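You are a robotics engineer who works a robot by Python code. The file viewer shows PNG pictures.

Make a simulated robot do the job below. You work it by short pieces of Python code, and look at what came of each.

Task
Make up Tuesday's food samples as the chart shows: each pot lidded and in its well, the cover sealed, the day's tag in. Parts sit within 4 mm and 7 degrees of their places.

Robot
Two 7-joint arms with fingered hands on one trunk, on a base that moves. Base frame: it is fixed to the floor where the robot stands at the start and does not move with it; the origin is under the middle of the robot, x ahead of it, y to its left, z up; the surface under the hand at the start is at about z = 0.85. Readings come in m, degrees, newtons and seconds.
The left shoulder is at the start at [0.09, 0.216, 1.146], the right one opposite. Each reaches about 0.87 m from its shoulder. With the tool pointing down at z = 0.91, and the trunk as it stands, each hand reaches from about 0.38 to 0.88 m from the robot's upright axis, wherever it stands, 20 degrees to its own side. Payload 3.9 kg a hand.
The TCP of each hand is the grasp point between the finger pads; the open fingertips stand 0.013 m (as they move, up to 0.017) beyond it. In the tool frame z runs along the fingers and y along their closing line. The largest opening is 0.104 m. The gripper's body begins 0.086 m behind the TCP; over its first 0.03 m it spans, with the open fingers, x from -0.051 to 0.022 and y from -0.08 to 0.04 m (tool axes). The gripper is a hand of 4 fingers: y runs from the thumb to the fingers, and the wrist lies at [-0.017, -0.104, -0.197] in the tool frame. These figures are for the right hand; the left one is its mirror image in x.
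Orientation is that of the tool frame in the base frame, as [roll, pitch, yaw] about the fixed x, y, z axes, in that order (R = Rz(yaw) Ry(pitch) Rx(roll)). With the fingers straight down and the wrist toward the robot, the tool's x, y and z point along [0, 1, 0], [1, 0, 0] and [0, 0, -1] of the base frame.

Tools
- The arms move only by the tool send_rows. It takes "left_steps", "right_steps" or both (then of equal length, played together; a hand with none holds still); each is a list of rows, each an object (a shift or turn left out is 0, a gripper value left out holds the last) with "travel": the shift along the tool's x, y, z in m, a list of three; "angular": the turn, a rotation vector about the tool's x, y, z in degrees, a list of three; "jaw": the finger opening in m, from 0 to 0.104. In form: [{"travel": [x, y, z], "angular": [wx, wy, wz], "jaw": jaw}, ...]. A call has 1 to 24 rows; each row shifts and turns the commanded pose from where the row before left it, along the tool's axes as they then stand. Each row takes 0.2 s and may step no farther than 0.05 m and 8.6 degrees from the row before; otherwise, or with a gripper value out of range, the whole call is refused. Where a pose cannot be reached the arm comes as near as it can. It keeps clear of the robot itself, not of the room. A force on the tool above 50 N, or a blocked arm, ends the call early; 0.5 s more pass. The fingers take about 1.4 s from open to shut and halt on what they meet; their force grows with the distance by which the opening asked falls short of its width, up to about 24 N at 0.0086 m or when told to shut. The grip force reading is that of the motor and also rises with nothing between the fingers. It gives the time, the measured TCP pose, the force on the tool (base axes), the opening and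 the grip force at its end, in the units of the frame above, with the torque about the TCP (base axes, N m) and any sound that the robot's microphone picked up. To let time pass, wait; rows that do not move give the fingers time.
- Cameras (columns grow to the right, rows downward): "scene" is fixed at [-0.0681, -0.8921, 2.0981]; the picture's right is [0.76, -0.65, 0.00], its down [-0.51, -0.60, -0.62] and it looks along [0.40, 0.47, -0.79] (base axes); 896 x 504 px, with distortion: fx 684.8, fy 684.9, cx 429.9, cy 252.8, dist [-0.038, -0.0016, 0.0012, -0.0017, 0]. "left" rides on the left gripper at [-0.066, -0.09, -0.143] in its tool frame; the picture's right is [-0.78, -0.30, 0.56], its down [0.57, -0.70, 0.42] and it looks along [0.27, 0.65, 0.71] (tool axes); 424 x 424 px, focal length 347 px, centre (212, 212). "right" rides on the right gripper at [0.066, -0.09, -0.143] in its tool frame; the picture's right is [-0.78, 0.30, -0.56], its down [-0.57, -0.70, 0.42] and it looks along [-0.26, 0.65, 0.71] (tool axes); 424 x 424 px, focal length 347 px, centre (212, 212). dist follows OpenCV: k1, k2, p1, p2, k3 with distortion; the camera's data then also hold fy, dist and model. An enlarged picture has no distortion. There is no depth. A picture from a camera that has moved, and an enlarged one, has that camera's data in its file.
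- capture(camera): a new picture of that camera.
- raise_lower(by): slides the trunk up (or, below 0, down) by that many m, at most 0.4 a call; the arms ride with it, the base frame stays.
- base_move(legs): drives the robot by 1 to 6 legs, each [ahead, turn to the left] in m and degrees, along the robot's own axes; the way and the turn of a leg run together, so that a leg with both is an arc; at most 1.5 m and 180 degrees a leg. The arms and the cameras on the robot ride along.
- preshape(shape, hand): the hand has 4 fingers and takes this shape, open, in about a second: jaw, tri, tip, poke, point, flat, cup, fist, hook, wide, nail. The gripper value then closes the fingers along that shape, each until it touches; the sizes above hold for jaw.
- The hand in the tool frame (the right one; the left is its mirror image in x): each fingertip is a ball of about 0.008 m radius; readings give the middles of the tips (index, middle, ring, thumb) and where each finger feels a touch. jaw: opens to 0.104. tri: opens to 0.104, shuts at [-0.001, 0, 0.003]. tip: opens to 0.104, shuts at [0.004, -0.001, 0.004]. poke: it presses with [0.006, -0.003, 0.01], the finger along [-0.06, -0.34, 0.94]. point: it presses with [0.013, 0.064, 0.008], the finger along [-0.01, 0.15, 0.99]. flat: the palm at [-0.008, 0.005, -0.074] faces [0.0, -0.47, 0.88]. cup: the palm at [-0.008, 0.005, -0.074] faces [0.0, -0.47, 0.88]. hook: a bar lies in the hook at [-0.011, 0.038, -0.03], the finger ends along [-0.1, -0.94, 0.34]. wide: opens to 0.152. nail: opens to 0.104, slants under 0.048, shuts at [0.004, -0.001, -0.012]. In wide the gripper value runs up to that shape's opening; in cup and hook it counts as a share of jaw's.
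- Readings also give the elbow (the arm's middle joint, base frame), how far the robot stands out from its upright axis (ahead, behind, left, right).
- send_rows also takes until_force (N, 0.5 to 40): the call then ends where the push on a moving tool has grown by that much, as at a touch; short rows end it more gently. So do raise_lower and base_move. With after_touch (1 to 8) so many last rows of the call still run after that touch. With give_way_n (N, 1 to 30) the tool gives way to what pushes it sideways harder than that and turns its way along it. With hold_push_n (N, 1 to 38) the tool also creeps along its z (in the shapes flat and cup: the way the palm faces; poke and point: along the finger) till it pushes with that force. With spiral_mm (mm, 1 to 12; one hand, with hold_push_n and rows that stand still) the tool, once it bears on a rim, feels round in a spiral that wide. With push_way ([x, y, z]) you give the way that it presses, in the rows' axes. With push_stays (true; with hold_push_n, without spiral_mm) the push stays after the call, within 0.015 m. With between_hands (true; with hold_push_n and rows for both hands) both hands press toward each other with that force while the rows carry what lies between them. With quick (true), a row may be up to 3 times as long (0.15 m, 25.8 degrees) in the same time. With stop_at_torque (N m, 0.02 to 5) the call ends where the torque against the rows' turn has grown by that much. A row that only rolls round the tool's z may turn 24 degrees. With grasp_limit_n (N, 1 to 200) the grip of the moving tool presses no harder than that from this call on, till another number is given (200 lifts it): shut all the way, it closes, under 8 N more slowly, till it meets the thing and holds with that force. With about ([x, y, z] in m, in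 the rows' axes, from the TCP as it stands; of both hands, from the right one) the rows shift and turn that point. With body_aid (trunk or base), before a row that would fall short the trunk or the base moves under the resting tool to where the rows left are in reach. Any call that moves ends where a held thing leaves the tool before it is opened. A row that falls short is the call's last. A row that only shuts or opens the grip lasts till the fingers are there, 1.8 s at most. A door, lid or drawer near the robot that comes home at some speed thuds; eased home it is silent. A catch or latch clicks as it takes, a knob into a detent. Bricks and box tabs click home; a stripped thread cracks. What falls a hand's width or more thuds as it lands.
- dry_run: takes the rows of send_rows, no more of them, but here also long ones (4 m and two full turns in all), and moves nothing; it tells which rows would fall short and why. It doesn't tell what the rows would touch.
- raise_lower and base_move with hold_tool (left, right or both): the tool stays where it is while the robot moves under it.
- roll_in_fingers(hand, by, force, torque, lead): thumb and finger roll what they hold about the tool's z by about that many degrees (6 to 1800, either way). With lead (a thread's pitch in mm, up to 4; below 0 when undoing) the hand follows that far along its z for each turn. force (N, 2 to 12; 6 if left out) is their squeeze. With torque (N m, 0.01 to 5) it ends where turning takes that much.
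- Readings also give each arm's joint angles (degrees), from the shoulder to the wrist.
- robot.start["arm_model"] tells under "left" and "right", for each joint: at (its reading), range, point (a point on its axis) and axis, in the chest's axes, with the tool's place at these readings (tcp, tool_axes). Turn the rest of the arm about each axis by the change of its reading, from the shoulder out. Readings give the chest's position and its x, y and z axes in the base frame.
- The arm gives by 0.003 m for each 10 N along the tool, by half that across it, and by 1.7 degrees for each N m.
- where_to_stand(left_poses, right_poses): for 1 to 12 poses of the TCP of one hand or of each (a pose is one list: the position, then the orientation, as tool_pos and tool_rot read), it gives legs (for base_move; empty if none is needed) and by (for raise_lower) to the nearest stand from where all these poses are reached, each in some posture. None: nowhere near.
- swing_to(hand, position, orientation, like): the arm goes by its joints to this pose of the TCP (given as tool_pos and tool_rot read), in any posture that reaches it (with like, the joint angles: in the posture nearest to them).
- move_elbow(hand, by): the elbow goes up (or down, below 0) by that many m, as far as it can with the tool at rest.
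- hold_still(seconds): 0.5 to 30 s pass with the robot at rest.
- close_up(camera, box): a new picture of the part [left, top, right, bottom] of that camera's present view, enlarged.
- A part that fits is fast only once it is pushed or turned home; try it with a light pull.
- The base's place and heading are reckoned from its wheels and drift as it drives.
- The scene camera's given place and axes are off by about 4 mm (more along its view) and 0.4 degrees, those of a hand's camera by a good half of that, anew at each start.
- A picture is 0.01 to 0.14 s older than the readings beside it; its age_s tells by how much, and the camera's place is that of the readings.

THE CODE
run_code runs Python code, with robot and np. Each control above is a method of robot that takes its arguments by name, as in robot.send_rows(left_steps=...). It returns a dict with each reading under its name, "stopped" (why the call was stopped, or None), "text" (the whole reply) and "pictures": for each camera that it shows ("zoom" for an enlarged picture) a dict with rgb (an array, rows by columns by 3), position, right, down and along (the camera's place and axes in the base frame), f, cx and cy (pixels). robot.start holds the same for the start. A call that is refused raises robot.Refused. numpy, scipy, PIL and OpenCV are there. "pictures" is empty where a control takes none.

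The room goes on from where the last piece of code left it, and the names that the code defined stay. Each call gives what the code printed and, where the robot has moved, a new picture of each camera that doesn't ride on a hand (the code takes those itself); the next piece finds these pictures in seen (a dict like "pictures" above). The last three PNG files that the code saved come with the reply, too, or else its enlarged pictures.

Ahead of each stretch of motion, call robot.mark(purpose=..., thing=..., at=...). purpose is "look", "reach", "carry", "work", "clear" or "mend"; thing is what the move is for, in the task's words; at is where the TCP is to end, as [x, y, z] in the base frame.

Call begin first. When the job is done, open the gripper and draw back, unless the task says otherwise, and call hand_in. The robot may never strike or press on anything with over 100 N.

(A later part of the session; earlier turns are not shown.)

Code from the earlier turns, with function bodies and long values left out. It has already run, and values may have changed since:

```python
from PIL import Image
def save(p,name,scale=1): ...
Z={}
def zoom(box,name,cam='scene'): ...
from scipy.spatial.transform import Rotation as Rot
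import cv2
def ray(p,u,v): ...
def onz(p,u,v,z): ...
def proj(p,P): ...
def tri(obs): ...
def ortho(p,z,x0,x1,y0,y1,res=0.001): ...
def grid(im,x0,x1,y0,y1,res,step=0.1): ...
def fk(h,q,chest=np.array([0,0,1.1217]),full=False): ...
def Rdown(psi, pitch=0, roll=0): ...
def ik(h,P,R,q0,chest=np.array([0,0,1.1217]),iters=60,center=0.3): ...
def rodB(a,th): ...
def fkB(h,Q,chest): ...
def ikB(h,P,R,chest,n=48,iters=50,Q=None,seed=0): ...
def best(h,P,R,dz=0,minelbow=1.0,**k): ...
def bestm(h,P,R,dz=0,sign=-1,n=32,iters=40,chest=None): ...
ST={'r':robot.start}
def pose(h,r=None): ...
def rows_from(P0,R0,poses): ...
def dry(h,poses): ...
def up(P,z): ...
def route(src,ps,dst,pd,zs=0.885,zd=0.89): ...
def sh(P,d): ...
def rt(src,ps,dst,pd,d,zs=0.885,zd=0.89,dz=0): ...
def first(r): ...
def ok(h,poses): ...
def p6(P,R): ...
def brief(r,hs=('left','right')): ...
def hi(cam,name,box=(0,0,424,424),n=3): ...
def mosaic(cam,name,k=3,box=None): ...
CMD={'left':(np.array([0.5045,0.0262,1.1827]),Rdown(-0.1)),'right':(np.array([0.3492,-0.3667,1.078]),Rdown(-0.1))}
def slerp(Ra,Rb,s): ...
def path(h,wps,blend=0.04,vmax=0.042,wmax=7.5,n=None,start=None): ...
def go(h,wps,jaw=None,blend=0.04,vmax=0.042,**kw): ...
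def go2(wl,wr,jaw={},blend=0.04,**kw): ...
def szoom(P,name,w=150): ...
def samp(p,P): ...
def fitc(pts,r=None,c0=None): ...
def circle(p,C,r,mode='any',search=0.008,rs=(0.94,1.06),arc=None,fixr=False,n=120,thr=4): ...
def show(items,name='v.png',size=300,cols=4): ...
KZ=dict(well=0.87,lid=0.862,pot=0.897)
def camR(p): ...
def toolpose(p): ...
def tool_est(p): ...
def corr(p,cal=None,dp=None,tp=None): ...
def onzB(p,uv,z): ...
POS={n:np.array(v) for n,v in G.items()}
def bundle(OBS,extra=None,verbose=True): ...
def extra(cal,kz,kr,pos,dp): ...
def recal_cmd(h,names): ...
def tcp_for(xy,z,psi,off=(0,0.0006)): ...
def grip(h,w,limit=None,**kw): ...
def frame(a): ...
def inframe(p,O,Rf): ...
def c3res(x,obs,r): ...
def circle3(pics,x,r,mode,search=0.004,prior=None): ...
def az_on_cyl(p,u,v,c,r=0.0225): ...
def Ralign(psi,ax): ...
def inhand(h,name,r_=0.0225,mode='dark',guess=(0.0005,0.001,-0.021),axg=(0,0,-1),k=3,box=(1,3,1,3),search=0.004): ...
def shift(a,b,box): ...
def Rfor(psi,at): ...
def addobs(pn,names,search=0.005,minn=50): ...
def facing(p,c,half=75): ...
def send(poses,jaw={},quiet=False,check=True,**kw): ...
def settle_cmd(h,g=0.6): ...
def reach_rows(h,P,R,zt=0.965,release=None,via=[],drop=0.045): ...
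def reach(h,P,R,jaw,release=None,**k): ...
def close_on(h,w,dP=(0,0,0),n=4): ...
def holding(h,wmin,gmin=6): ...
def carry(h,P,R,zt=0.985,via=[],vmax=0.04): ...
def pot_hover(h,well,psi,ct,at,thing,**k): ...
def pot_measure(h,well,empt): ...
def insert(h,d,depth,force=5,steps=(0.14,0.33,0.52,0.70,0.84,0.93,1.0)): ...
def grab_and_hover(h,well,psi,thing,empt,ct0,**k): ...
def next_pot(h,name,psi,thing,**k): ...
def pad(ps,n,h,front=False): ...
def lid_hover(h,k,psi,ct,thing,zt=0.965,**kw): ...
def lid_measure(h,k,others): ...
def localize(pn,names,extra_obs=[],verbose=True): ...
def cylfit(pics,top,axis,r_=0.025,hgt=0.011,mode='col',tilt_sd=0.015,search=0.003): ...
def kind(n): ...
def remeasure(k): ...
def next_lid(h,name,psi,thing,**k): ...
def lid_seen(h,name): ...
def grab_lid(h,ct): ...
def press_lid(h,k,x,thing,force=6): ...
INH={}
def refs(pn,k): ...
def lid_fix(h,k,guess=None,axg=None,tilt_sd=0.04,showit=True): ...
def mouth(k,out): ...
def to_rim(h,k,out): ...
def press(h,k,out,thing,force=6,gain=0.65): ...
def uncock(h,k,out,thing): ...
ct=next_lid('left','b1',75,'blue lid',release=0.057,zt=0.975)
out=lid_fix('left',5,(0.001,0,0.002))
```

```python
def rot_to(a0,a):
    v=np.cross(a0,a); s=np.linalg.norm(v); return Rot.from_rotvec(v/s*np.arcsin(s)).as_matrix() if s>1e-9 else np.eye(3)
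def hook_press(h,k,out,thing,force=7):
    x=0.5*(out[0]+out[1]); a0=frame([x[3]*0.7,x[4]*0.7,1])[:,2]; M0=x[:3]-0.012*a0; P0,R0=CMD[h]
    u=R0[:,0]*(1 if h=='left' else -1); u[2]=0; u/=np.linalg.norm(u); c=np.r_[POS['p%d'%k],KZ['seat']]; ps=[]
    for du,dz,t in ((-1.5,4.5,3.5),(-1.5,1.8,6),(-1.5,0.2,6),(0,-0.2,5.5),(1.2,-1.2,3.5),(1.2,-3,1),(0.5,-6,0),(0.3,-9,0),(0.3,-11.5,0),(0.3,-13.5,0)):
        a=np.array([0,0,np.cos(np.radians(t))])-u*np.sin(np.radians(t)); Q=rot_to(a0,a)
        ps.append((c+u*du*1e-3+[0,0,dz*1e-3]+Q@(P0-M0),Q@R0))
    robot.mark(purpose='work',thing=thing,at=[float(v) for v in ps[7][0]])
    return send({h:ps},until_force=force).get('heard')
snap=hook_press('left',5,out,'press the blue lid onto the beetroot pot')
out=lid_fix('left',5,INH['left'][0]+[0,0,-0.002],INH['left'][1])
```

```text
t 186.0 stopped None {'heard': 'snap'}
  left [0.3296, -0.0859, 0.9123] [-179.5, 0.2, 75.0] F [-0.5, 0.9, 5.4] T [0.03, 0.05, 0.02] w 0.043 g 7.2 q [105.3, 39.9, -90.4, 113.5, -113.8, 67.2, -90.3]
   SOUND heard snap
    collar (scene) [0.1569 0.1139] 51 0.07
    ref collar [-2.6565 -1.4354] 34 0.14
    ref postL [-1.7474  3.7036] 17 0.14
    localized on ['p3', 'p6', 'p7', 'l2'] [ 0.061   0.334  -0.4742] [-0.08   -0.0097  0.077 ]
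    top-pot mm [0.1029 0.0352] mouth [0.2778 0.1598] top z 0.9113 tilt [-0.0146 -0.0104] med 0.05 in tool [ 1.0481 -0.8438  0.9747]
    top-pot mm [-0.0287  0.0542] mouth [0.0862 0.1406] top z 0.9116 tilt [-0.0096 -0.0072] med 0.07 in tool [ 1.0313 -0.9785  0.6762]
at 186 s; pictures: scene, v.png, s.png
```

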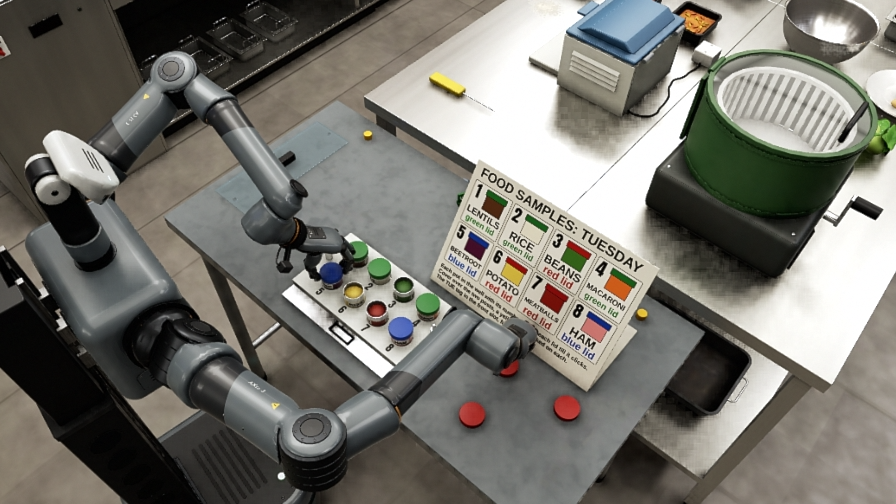

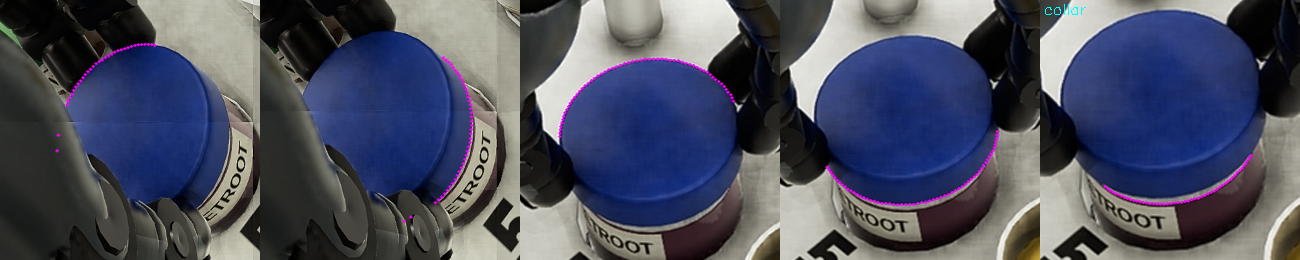

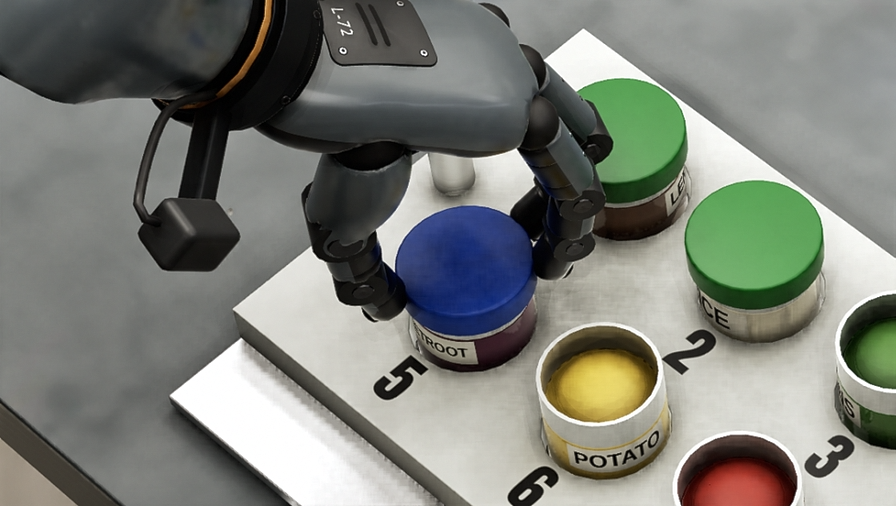

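```python
zbc=corr(Z['zb']|{'cam':'scene','cx':Z['zb']['cx']-0.5,'cy':Z['zb']['cy']-0.5})
cc=[onz(zbc,u,v,0.853) for u,v in [(258,210),(559,6),(652,67),(350,281),(314,237),(594,43)]]; print(np.array(cc))
cen=0.5*(cc[4]+cc[5]); ang=np.degrees(np.arctan2(*(cc[5]-cc[4])[[1,0]])); print(cen,ang,np.linalg.norm(cc[5]-cc[4]))
Pl,Rl=np.array([cen[0],cen[1]-0.005,0.93]),Rdown(ang+90)
Pr,Rr=tcp_for(POS['r1'],0.8675,15,(-0.0007,-0.0015))
psl=reach_rows('left',Pl,Rl,zt=0.975,release=0.057); psr=path('right',[(Pr,Rr)],vmax=0.008); n=len(psl); print(n)
robot.mark(purpose='reach',thing='red lid (right hand), cover handle (left hand)',at=[float(Pr[0]),float(Pr[1]),0.863])
r=send({'left':psl,'right':pad(psr,n,'right',True)},{'left':{0:0.057,5:0.05}})
settle_cmd('left');settle_cmd('right')
remeasure(5)
ct=lid_seen('right','r1')
save(mosaic('left','LC1'),'l.png')
```

```text
[[0.2732 0.347  0.853 ]
 [0.6109 0.3958 0.853 ]
 [0.6283 0.2748 0.853 ]
 [0.2913 0.2281 0.853 ]
 [0.2936 0.2897 0.853 ]
 [0.6069 0.3341 0.853 ]]
[0.4502 0.3119 0.853 ] 8.074337955553311 0.3164202076415966
22
t 192.5 stopped None {}
  left [0.449, 0.3075, 0.931] [-179.8, 0.4, -171.9] F [0.2, -0.3, 0.7] T [-0.01, -0.01, 0.01] w 0.049 g 0.1 q [99.2, 68.7, -102.1, 88.8, -97.0, 100.5, -46.6]
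  right [0.4863, -0.4706, 0.866] [180.0, 0.0, 105.2] F [0.2, -0.1, 0.5] T [-0.01, -0.02, 0.01] w 0.0656 g 0.0 q [41.1, 95.3, -55.3, 98.0, 97.6, -36.3, -2.4]
   measured-cmd mm [-1.2151  0.6137  1.    ]
   measured-cmd mm [ 1.2563  0.6354 -1.5   ]
    lidded 5 - well mm [ 1.2374 -0.4526] 25.02 119
    lid in tool mm [-1.1603 -2.5509  4.5924] 24.92 79
at 193 s; pictures: scene, l.png
```

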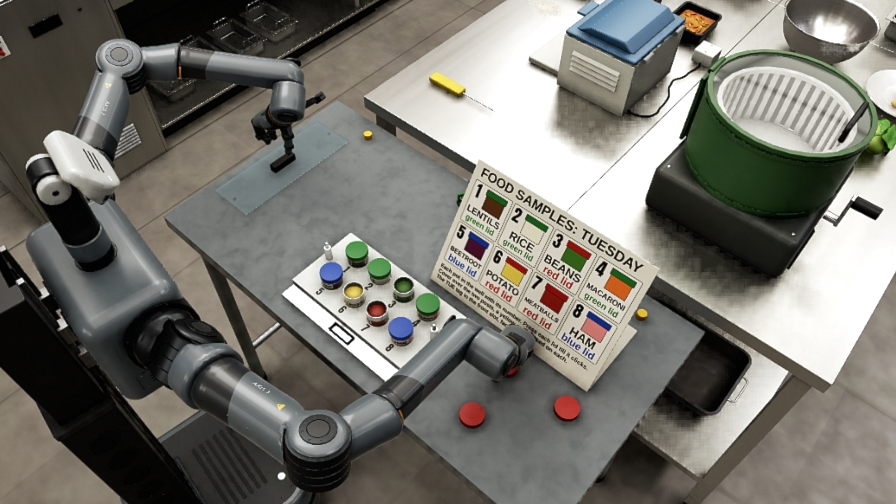

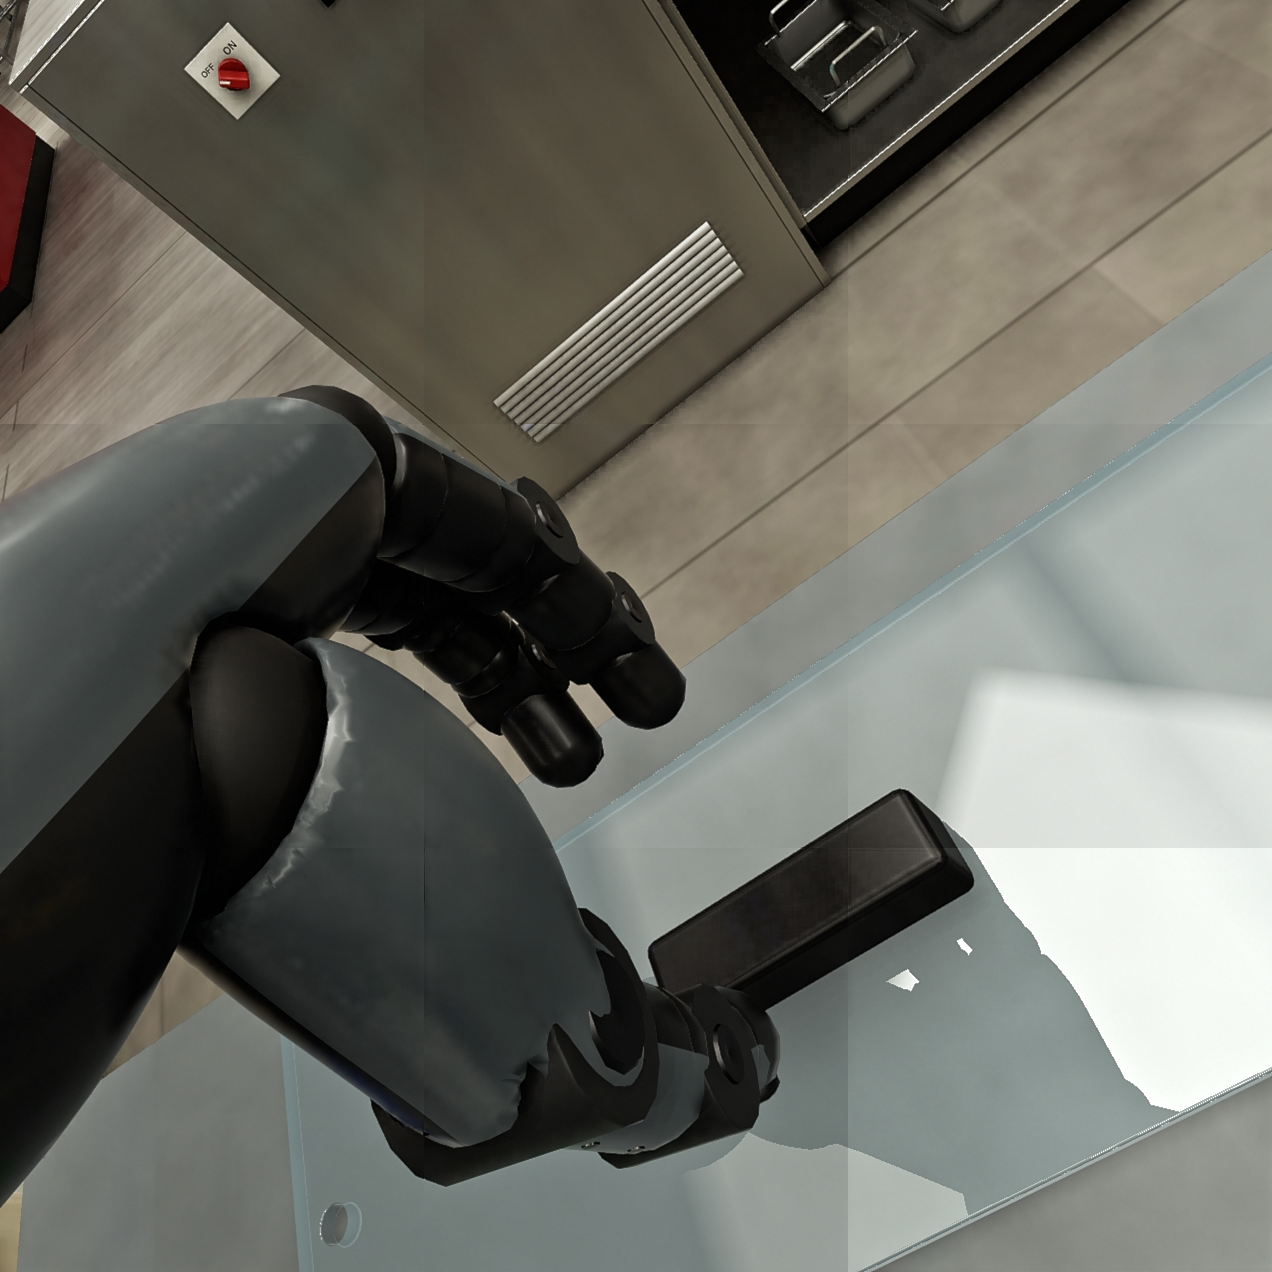

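```python
assert grab_lid('right',ct)
r=lid_hover('right',6,45,(0.0,-0.003,0.002),'red lid to the potato pot',zt=0.97)
out=lid_fix('right',6,(0.0,-0.003,0.002))
```

```text
t 193.9 stopped stopped in row 4 (right hand): the force on the tool changed by as much as was asked; the commanded pose now lies on the row's line, as far along as the tool got {}
  right [0.4849, -0.4716, 0.8624] [179.9, 0.1, 105.2] F [0.3, 0.1, 1.6] T [0.01, -0.01, -0.01] w 0.0574 g 0.1 q [40.6, 95.3, -55.4, 98.0, 97.5, -35.6, -2.6]
t 195.4 stopped None {}
  right [0.4848, -0.4716, 0.8626] [179.9, 0.0, 105.2] F [-0.7, 0.8, 0.1] T [0.01, -0.01, -0.02] w 0.0419 g 8.6 q [40.6, 95.3, -55.4, 98.0, 97.6, -35.7, -2.6]
   tips [[0.0097, 0.0289, 0.0038], [-0.0112, 0.029, 0.0041], [-0.0299, -0.0067, -0.0598], [0.0003, -0.0307, 0.0026]] touch [[0.0081, 0.024, 0.0046], [-0.0107, 0.0248, 0.0034], None, [0.0002, -0.0248, 0.002]]
t 199.8 stopped None {}
  right [0.3389, -0.1517, 0.9306] [179.9, 0.1, 135.2] F [-0.4, 1.0, 0.1] T [0.0, 0.0, -0.04] w 0.0426 g 6.7 q [11.2, 34.7, -8.0, 143.7, 51.9, -98.3, 4.8]
   measured-cmd mm [-1.118  -0.1717  1.1   ]
    collar (scene) [-0.0394  0.0929] 60 0.1
    ref collar [ 0.5357 -0.0842] 52 0.08
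    ref postL [ 0.289 -1.75 ] 33 0.2
    localized on ['collar', 'l1', 'l5'] [-0.3104  0.0545 -0.3816] [0.0145 0.0229 0.0285]
    top-pot mm [0.5732 0.8367] mouth [0.7149 0.4748] top z 0.9297 tilt [-0.0118  0.0302] med 0.05 in tool [-0.1326 -1.0474  0.4868]
    top-pot mm [1.1639 0.9995] mouth [1.4593 0.7716] top z 0.9286 tilt [-0.0246  0.019 ] med 0.06 in tool [-0.4358 -0.5202  1.569 ]
at 200 s; pictures: scene, v.png, s.png
```

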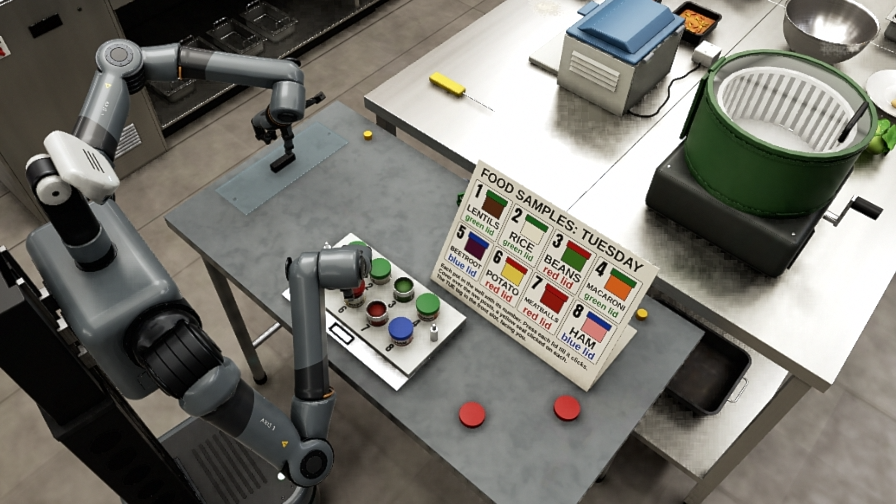

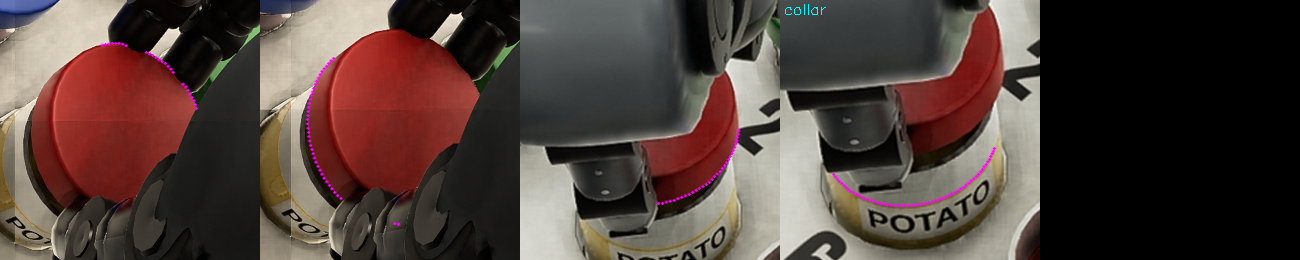

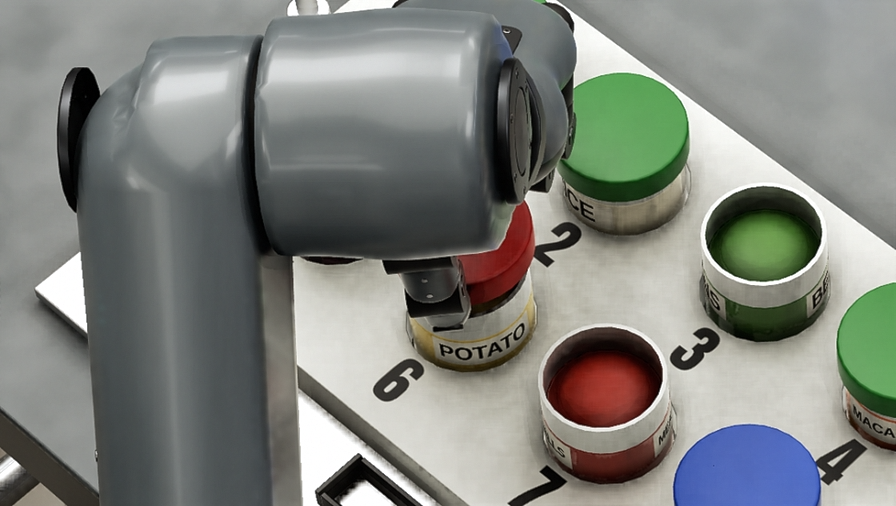

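```python
print(ST['r']['right_elbow'],ST['r']['chest position'])
def hook_rows(h,k,out,sgn):
    x=0.5*(out[0]+out[1]); a0=frame([x[3]*0.6,x[4]*0.6,1])[:,2]; M0=x[:3]-0.012*a0; P0,R0=CMD[h]
    u=R0[:,0]*sgn; u[2]=0; u/=np.linalg.norm(u); c=np.r_[POS['p%d'%k],KZ['seat']]; ps=[]
    for du,dz,t in ((-1.5,4.5,3.5),(-1.5,1.8,6),(-1.5,0.2,6),(0,-0.2,5.5),(1.2,-1.2,3.5),(1.2,-3,1),(0.5,-6,0),(0.3,-9,0),(0.3,-11.5,0),(0.3,-13.5,0)):
        a=np.array([0,0,np.cos(np.radians(t))])-u*np.sin(np.radians(t)); Q=rot_to(a0,a)
        ps.append((c+u*du*1e-3+[0,0,dz*1e-3]+Q@(P0-M0),Q@R0))
    return ps
def hook_press(h,k,out,thing,sgn,force=7):
    ps=hook_rows(h,k,out,sgn)
    robot.mark(purpose='work',thing=thing,at=[float(v) for v in ps[7][0]])
    return send({h:ps},until_force=force).get('heard')
for sgn in (1,-1): print(sgn,first(robot.dry_run(right_steps=rows_from(*CMD['right'],hook_rows('right',6,out,sgn)))))
```

```text
[0.0559, -0.3828, 0.8943] [-0.1001, -0.0008, 1.1214]
1 every row is in reach
-1 every row is in reach
at 200 s; pictures: scene
```

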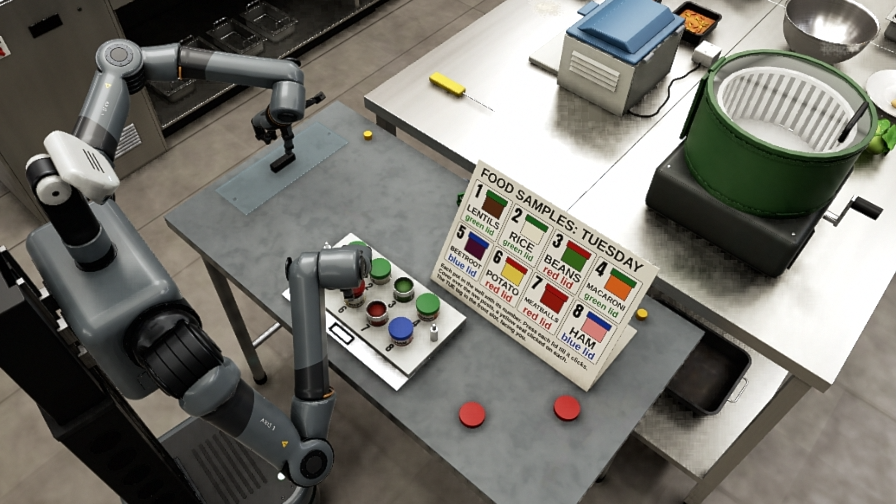

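```python
snap=hook_press('right',6,out,'press the red lid onto the potato pot',1)
out=lid_fix('right',6,INH['right'][0]+[0,0,-0.002],INH['right'][1])
print(ST['r']['right_elbow'])
```

```text
t 202.6 stopped stopped in row 10 (right hand): the force on the tool changed by as much as was asked; the commanded pose now lies on the row's line, as far along as the tool got {'heard': 'snap'}
  right [0.3367, -0.1525, 0.9131] [179.6, -0.7, 135.3] F [0.1, -0.5, 3.0] T [-0.01, 0.0, -0.01] w 0.0423 g 7.5 q [8.2, 34.6, -9.0, 143.2, 50.4, -95.5, 3.3]
   SOUND heard snap
    collar (scene) [-2.6445 -1.6528] 27 0.13
    ref collar [-1.0164  0.3275] 41 0.12
    ref postL [-0.1041  0.2379] 46 0.18
    localized on ['collar', 'l1', 'l5'] [ 0.7272  0.408  -0.1006] [-0.1625  0.1373  0.2617]
    top-pot mm [-0.4502  0.802 ] mouth [-0.3354  0.6805] top z 0.9120 tilt [-0.0096  0.0101] med 0.06 in tool [-0.6083 -0.4946  0.7583]
    top-pot mm [-0.767   0.5394] mouth [-0.7939  0.5437] top z 0.9126 tilt [ 0.0022 -0.0004] med 0.09 in tool [-0.5587 -0.9018  0.1608]
[0.0423, -0.3819, 0.8874]
at 203 s; pictures: scene, v.png, s.png
```

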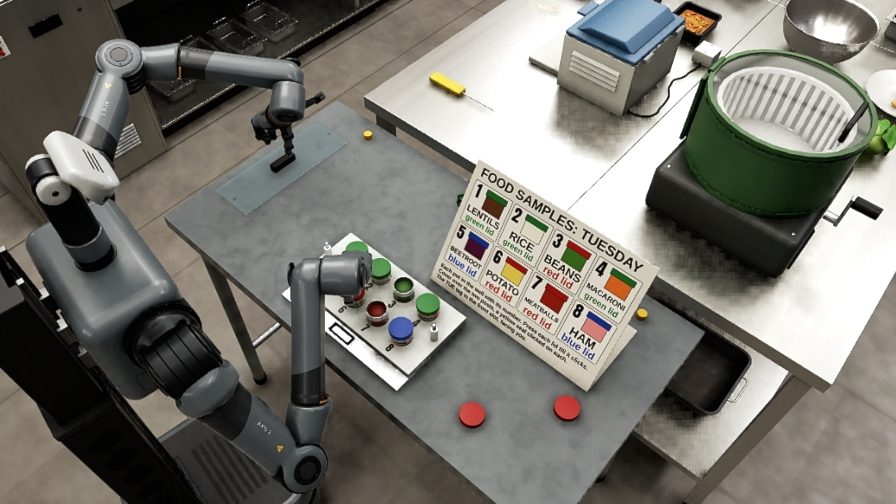

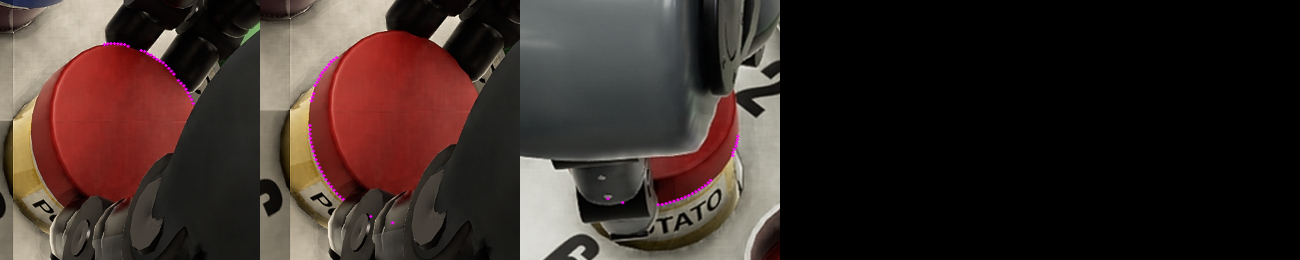

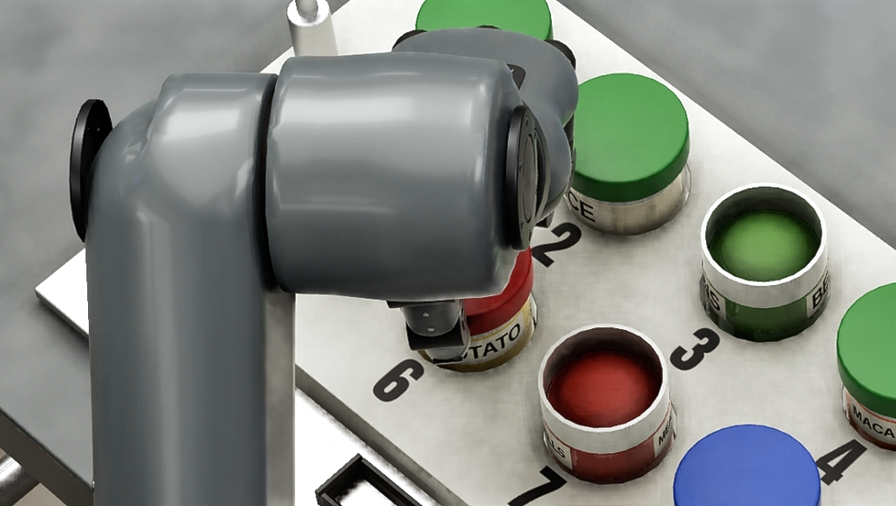

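```python
def simarm(h,poses,q=None,chest=None):
    q=np.array(ST['r'][h+'_joint angles'] if q is None else q,float); chest=np.array(ST['r']['chest position']) if chest is None else chest; out=[]
    for P,R in poses:
        q,e,m=ik(h,np.array(P),R,q,chest,iters=12,center=0); out.append((q.copy(),fk(h,q,chest,True)[2],e))
    return out
P,R=tcp_for(POS['r2'],0.863,20); sim=simarm('right',reach_rows('right',P,R,zt=0.97))
print([s[1][3].round(3).tolist() for s in sim[::4]],sim[-1][1][3],sim[-1][0])
P,R=tcp_for(POS['r3'],0.863,0); sim=simarm('right',reach_rows('right',P,R,zt=0.97)); print(sim[-1][1][3],sim[-1][0])
def next_lid(h,name,psi,thing,**k):
    sx=1 if h=='left' else -1
    P,R=tcp_for(POS[name],0.8675,psi,(0.0007*sx,-0.0007))
    robot.mark(purpose='reach',thing=thing,at=[float(P[0]),float(P[1]),0.863])
    r=reach(h,P,R,0.064,**k)
    if r['stopped']: return None
    return lid_seen(h,name)
ct=next_lid('right','r2',25,'red lid',release=0.057,zt=0.965)
print(ST['r']['right_elbow'])
remeasure(6)
assert np.abs(ct[:2]).max()<0.004
assert grab_lid('right',ct+[0,-0.0007,0])
r=lid_hover('right',7,45,(-0.0004,-0.0008,0.0015),'red lid to the meatballs pot',zt=0.965)
out=lid_fix('right',7,(-0.0004,-0.0008,0.0015))
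```

```text
[[0.061, -0.381, 0.894], [0.038, -0.403, 0.902], [0.022, -0.428, 0.921], [-0.007, -0.412, 0.901]] [-0.0107 -0.4083  0.8977] [ -0.9443  36.2673  33.5314 110.9943  58.2144 -93.5945 -27.716 ]
[ 0.1225 -0.4362  0.9875] [ 29.609   50.0393  14.783   62.8358  49.6146 -74.1997 -21.9819]
t 206.9 stopped None {}
  right [0.3573, -0.506, 0.8646] [-179.8, -0.2, 115.4] F [0.4, -0.8, -0.6] T [0.0, 0.01, -0.02] w 0.0648 g 0.0 q [-4.5, 44.3, 30.7, 109.0, 67.8, -89.0, -29.3]
   measured-cmd mm [ 0.9722  0.779  -2.9   ]
    lid in tool mm [-2.0844 -1.0597  3.3707] 24.88 76
[-0.0256, -0.4368, 0.9219]
    lidded 6 - well mm [-0.3546  0.9741] 24.97 119
t 208.3 stopped stopped in row 4 (right hand): the force on the tool changed by as much as was asked; the commanded pose now lies on the row's line, as far along as the tool got {}
  right [0.357, -0.507, 0.8624] [-179.9, -0.2, 115.4] F [-0.2, 0.6, 0.1] T [-0.02, -0.03, 0.0] w 0.058 g 0.0 q [-4.7, 44.1, 30.7, 108.8, 67.7, -88.7, -29.7]
t 210.2 stopped None {}
  right [0.3572, -0.507, 0.8625] [-179.9, -0.2, 115.4] F [0.4, 0.0, 0.1] T [0.02, -0.04, 0.0] w 0.0426 g 7.0 q [-4.7, 44.1, 30.7, 108.8, 67.7, -88.7, -29.7]
   tips [[0.0084, 0.0288, 0.0044], [-0.0109, 0.0297, 0.0036], [-0.0301, -0.0053, -0.0624], [0.0002, -0.0313, 0.0029]] touch [[0.0084, 0.0228, 0.0048], [-0.0103, 0.0244, 0.0051], None, [-0.0008, -0.025, 0.004]]
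t 213.5 stopped None {}
  right [0.3451, -0.2215, 0.9291] [-179.7, 0.2, 135.2] F [0.7, -0.3, -0.7] T [0.03, 0.0, 0.0] w 0.0419 g 6.2 q [4.8, 46.1, 3.9, 140.5, 65.5, -91.1, -1.7]
   measured-cmd mm [-2.1374 -0.0098  0.1   ]
    collar (scene) [-0.279   0.0924] 42 0.09
    ref collar [-0.4264 -0.6204] 54 0.07
    ref postL [2.8301 1.3868] 5 0.21
    localized on ['collar', 'l2', 'l1', 'l5', 'l6'] [ 0.6276  0.6446 -0.4787] [-0.0195 -0.0491  0.0546]
    top-pot mm [-0.645  -0.6649] mouth [-0.4455 -0.9692] top z 0.9275 tilt [-0.0166  0.0254] med 0.06 in tool [-1.4499 -1.0044  0.8042]
    top-pot mm [-0.1646 -0.6064] mouth [ 0.1976 -0.7248] top z 0.9265 tilt [-0.0302  0.0099] med 0.06 in tool [-1.7454 -0.6201  1.7308]
at 214 s; pictures: scene, v.png, s.png
```

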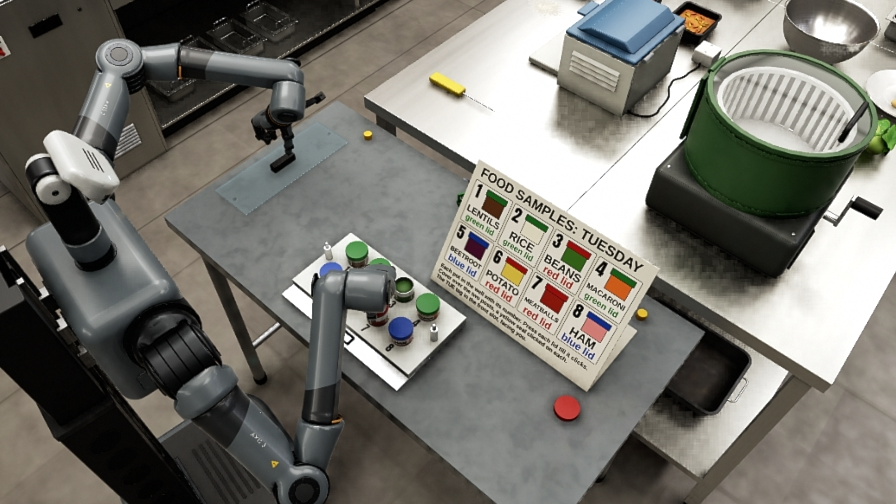

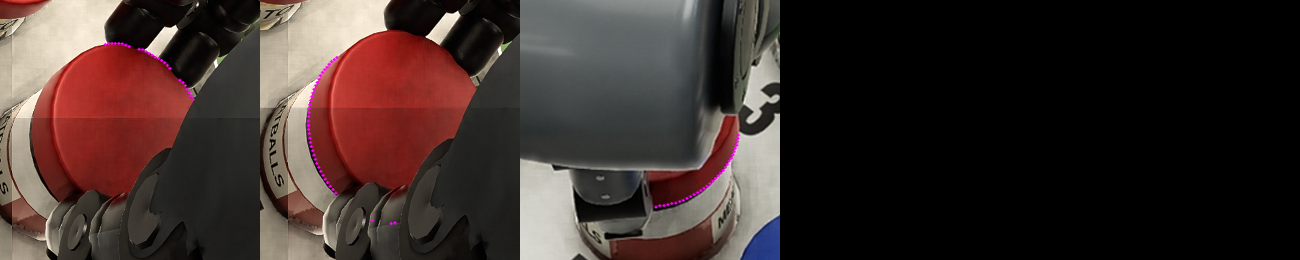

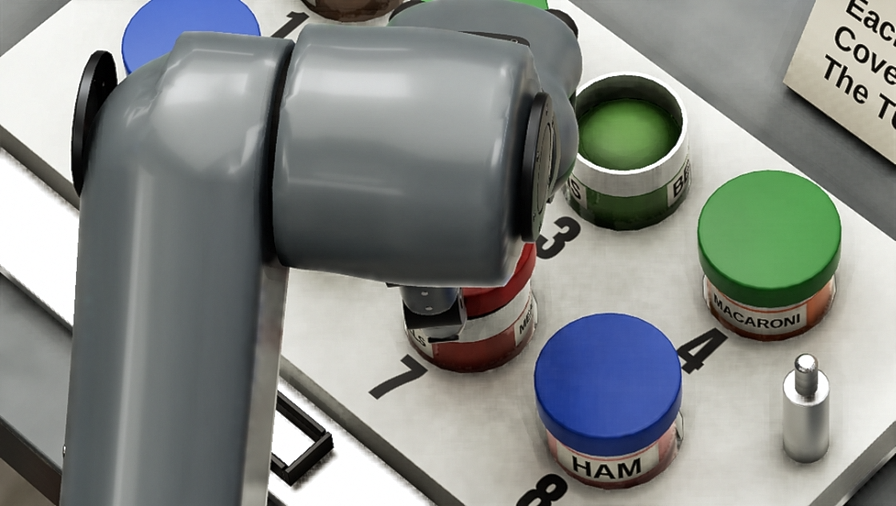

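```python
snap=hook_press('right',7,out,'press the red lid onto the meatballs pot',1)
assert snap
ct=next_lid('right','r3',-10,'red lid',release=0.057,zt=0.968)
print(ST['r']['right_elbow'])
remeasure(7)
assert np.abs(ct[:2]).max()<0.004
assert grab_lid('right',ct+[0,-0.0007,0])
r=lid_hover('right',3,45,(-0.0008,-0.0008,0.0015),'red lid to the beans pot',zt=0.968)
out=lid_fix('right',3,(-0.0008,-0.0008,0.0015))
```

```text
t 216.4 stopped stopped in row 10 (right hand): the force on the tool changed by as much as was asked; the commanded pose now lies on the row's line, as far along as the tool got {'heard': 'snap'}
  right [0.3472, -0.2207, 0.9128] [179.8, -1.0, 135.2] F [0.5, 0.7, 3.2] T [-0.02, -0.05, -0.02] w 0.0425 g 6.6 q [2.9, 45.4, 2.8, 139.7, 64.4, -89.0, -3.0]
   SOUND heard snap
t 221.3 stopped None {}
  right [0.511, -0.6184, 0.8672] [179.7, -0.1, 80.3] F [0.0, -0.8, 1.4] T [0.01, 0.0, -0.02] w 0.0639 g 0.1 q [25.5, 54.6, 6.8, 67.8, 50.6, -68.7, -5.3]
   measured-cmd mm [ 1.8259 -0.6153 -0.3   ]
    lid in tool mm [-0.0357 -2.6863  4.7254] 25.0 78
[0.1023, -0.4485, 0.9932]
    lidded 7 - well mm [0.0239 0.5015] 24.95 119
t 222.7 stopped stopped in row 4 (right hand): the force on the tool changed by as much as was asked; the commanded pose now lies on the row's line, as far along as the tool got {}
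  right [0.5096, -0.6174, 0.8621] [179.7, -0.1, 80.3] F [0.2, 0.2, 1.0] T [-0.01, -0.02, 0.0] w 0.058 g 0.0 q [24.8, 54.4, 6.9, 68.3, 50.4, -68.4, -5.2]
t 223.9 stopped None {}
  right [0.5089, -0.6159, 0.8632] [179.8, -0.1, 80.3] F [0.0, 0.7, -0.1] T [0.0, 0.05, 0.02] w 0.042 g 12.0 q [24.6, 54.4, 7.0, 68.6, 50.4, -68.5, -5.0]
   tips [[0.0093, 0.0283, 0.0045], [-0.0105, 0.0277, 0.0039], [-0.0297, -0.0069, -0.0571], [0.0, -0.0304, 0.0027]] touch [[0.0066, 0.0233, 0.0037], [-0.0107, 0.023, 0.0037], None, [-0.0001, -0.0259, 0.0047]]
t 227.7 stopped None {}
  right [0.4258, -0.2094, 0.9297] [179.8, -0.3, 135.4] F [0.2, 0.5, -0.2] T [-0.04, 0.02, 0.02] w 0.0425 g 7.0 q [19.6, 45.8, -6.0, 124.9, 64.1, -87.9, -3.2]
   measured-cmd mm [-1.9617  0.3044  0.7   ]
    collar (scene) [-0.0415 -0.1268] 52 0.08
    ref collar [ 0.0619 -0.4815] 53 0.07
    localized on ['collar', 'l2', 'l1', 'l7'] [ 0.1387  0.6231 -0.3094] [-0.061   0.0079  0.0261]
    top-pot mm [-1.6903  0.2766] mouth [-1.7845  0.4501] top z 0.9280 tilt [ 0.0078 -0.0145] med 0.05 in tool [-1.3997 -1.6621  1.0123]
    top-pot mm [-1.328   0.2999] mouth [-1.3282  0.6759] top z 0.9273 tilt [ 0.     -0.0314] med 0.05 in tool [-1.6432 -1.3932  1.7245]
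at 228 s; pictures: scene, v.png, s.png
```

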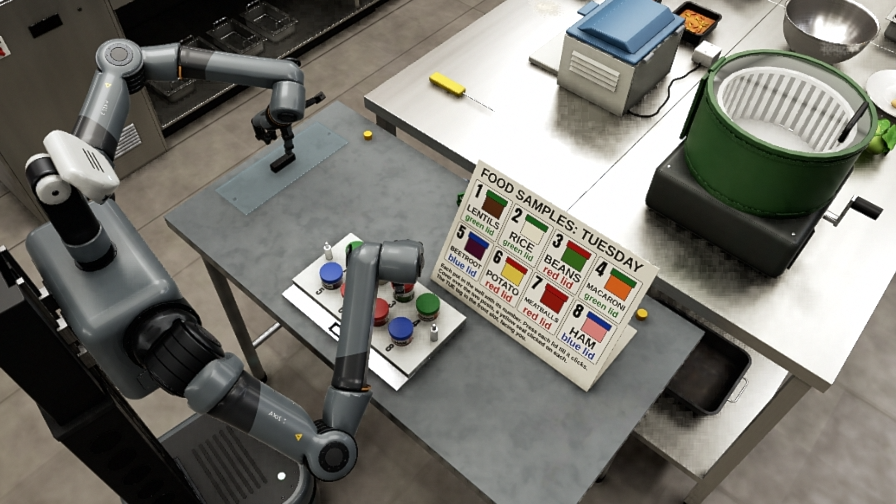

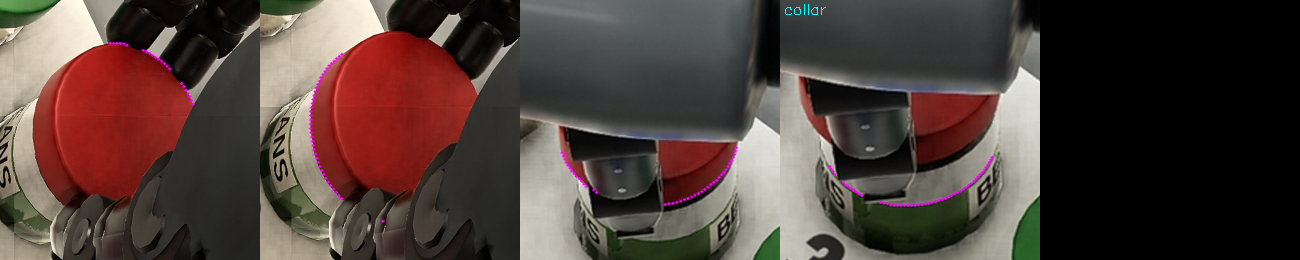

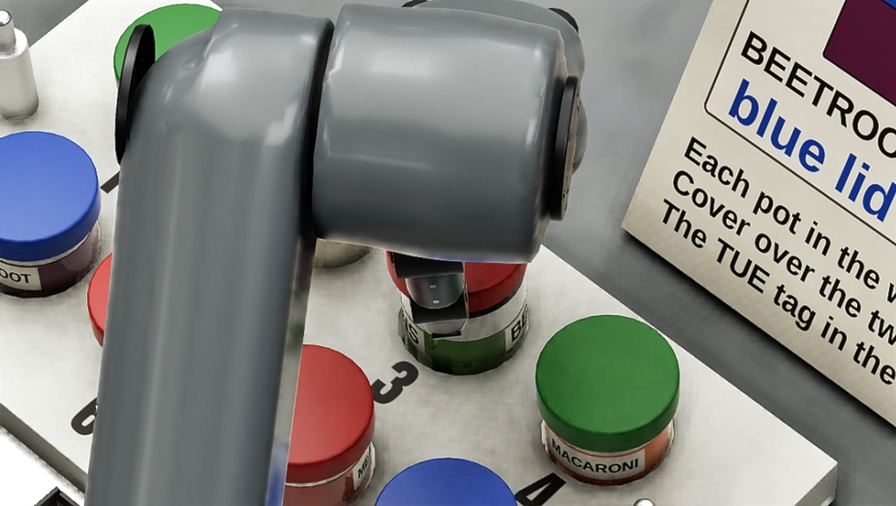

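```python
snap=hook_press('right',3,out,'press the red lid onto the beans pot',1)
assert snap
P0,R0_=CMD['right']; Pk=np.array([0.42,-0.53,0.985])
robot.mark(purpose='clear',thing='right hand off the lidded pots',at=Pk.tolist())
ps_=[CMD['right']]+path('right',[(np.r_[P0[:2],0.975],Rdown(45)),(Pk,Rdown(45))],blend=0.03)
r=send({'right':ps_},{'right':0.057}); settle_cmd('right')
remeasure(3)
for k in range(1,9): remeasure(k)
save(corr(szoom((0.385,-0.18,0.90),'S_all',215)),'s.png',1.4)
save(mosaic('right','RP1'),'r.png')
```

```text
t 230.1 stopped None {'heard': 'snap'}
  right [0.4269, -0.2095, 0.9113] [-179.9, 0.9, 135.4] F [-1.5, 0.3, 5.8] T [0.02, 0.03, -0.02] w 0.0424 g 7.2 q [18.1, 45.6, -7.8, 124.5, 61.5, -85.7, -4.3]
   SOUND heard snap
t 234.6 stopped None {}
  right [0.4213, -0.5297, 0.9854] [-179.9, -0.1, 135.4] F [-0.2, 0.1, 0.2] T [0.0, 0.03, -0.02] w 0.0567 g 0.0 q [21.3, 64.7, 19.3, 82.9, 87.2, -99.9, -44.3]
   measured-cmd mm [1.3 0.3 0.4]
    lidded 3 - well mm [1.33   0.1767] 25.04 118
    lidded 1 - well mm [-0.3194  1.1473] 24.99 116
    lidded 2 - well mm [-0.9984 -0.2639] 24.96 118
    lidded 3 - well mm [1.3337 0.1784] 25.04 118
    lidded 4 - well mm [ 0.081  -0.2298] 24.95 118
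    lidded 5 - well mm [ 1.2281 -0.4352] 25.02 118
    lidded 6 - well mm [-0.3654  0.9623] 24.98 119
    lidded 7 - well mm [0.0296 0.4939] 24.95 120
    lidded 8 - well mm [-0.882   0.8672] 24.98 120
at 235 s; pictures: scene, s.png, r.png
```

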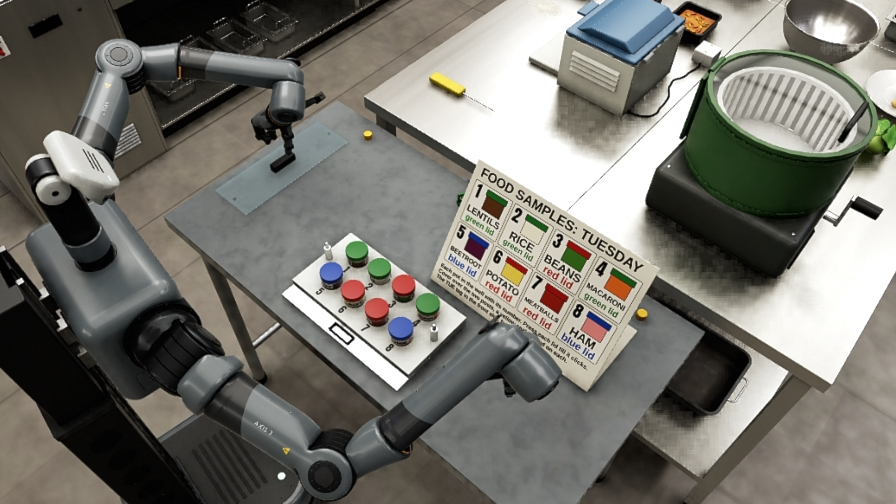

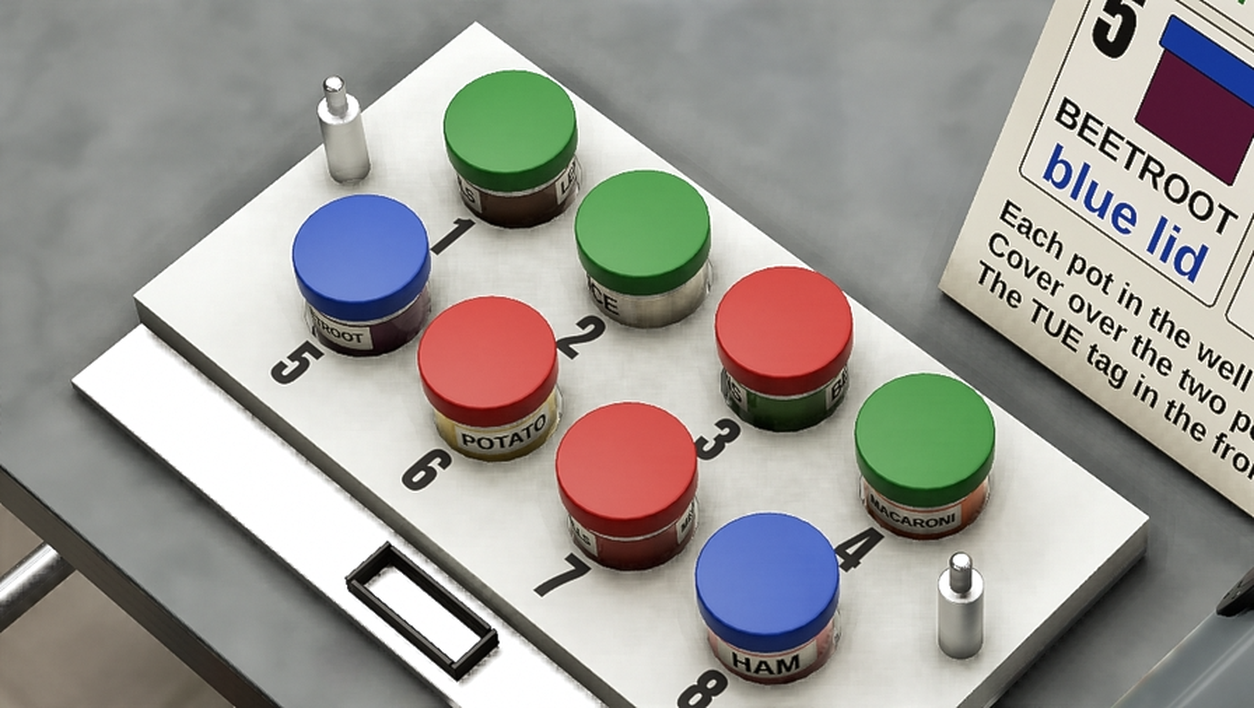

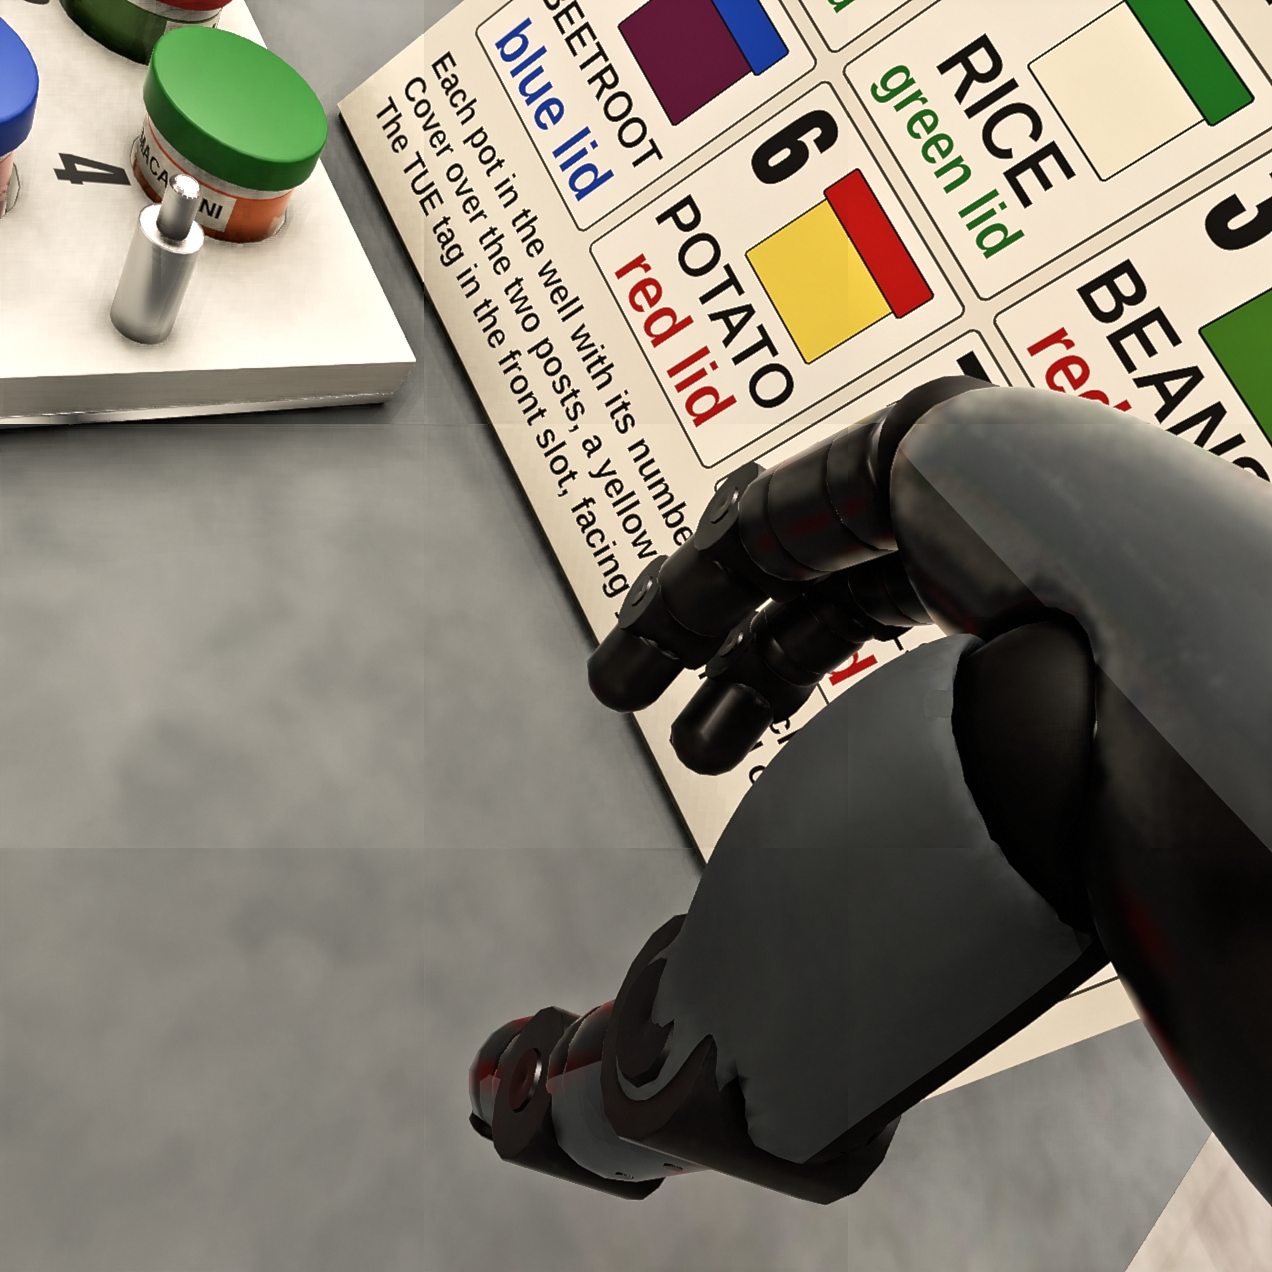

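```python
def crop(p,P,half,size=450):
    u,v=proj(p,P); k=size/(2*half); M=np.array([[k,0,size/2-k*u],[0,k,size/2-k*v]])
    return cv2.warpAffine(p['rgb'],M,(size,size),flags=cv2.INTER_CUBIC),(u,v,k,size)
def uncrop(info,x,y): u,v,k,size=info; return u+(x-size/2)/k,v+(y-size/2)/k
VW={}
for nm,P in dict(hn=(0.2936,0.2897,0.853),hf=(0.607,0.334,0.853),hd=(0.45,0.312,0.865),pL=(*POS['postL'],0.915),pR=(*POS['postR'],0.915),sL=(0.68,0.259,0.858),sR=(0.792,-0.573,0.858),slot=(0.272,-0.2,0.862)).items():
    VW[nm]=(corr(szoom(P,'V_'+nm,110)),P)
tiles=[];INFO={}
for nm,half in (('hn',60),('hf',60),('hd',150),('pL',110),('pR',110),('sL',60),('sR',60),('slot',140)):
    t,INFO[nm]=crop(*VW[nm],half,400); tiles.append(t)
Image.fromarray(np.vstack([np.hstack(tiles[:4]),np.hstack(tiles[4:])])).save('v.png')
```

```text
at 235 s; pictures: v.png
```

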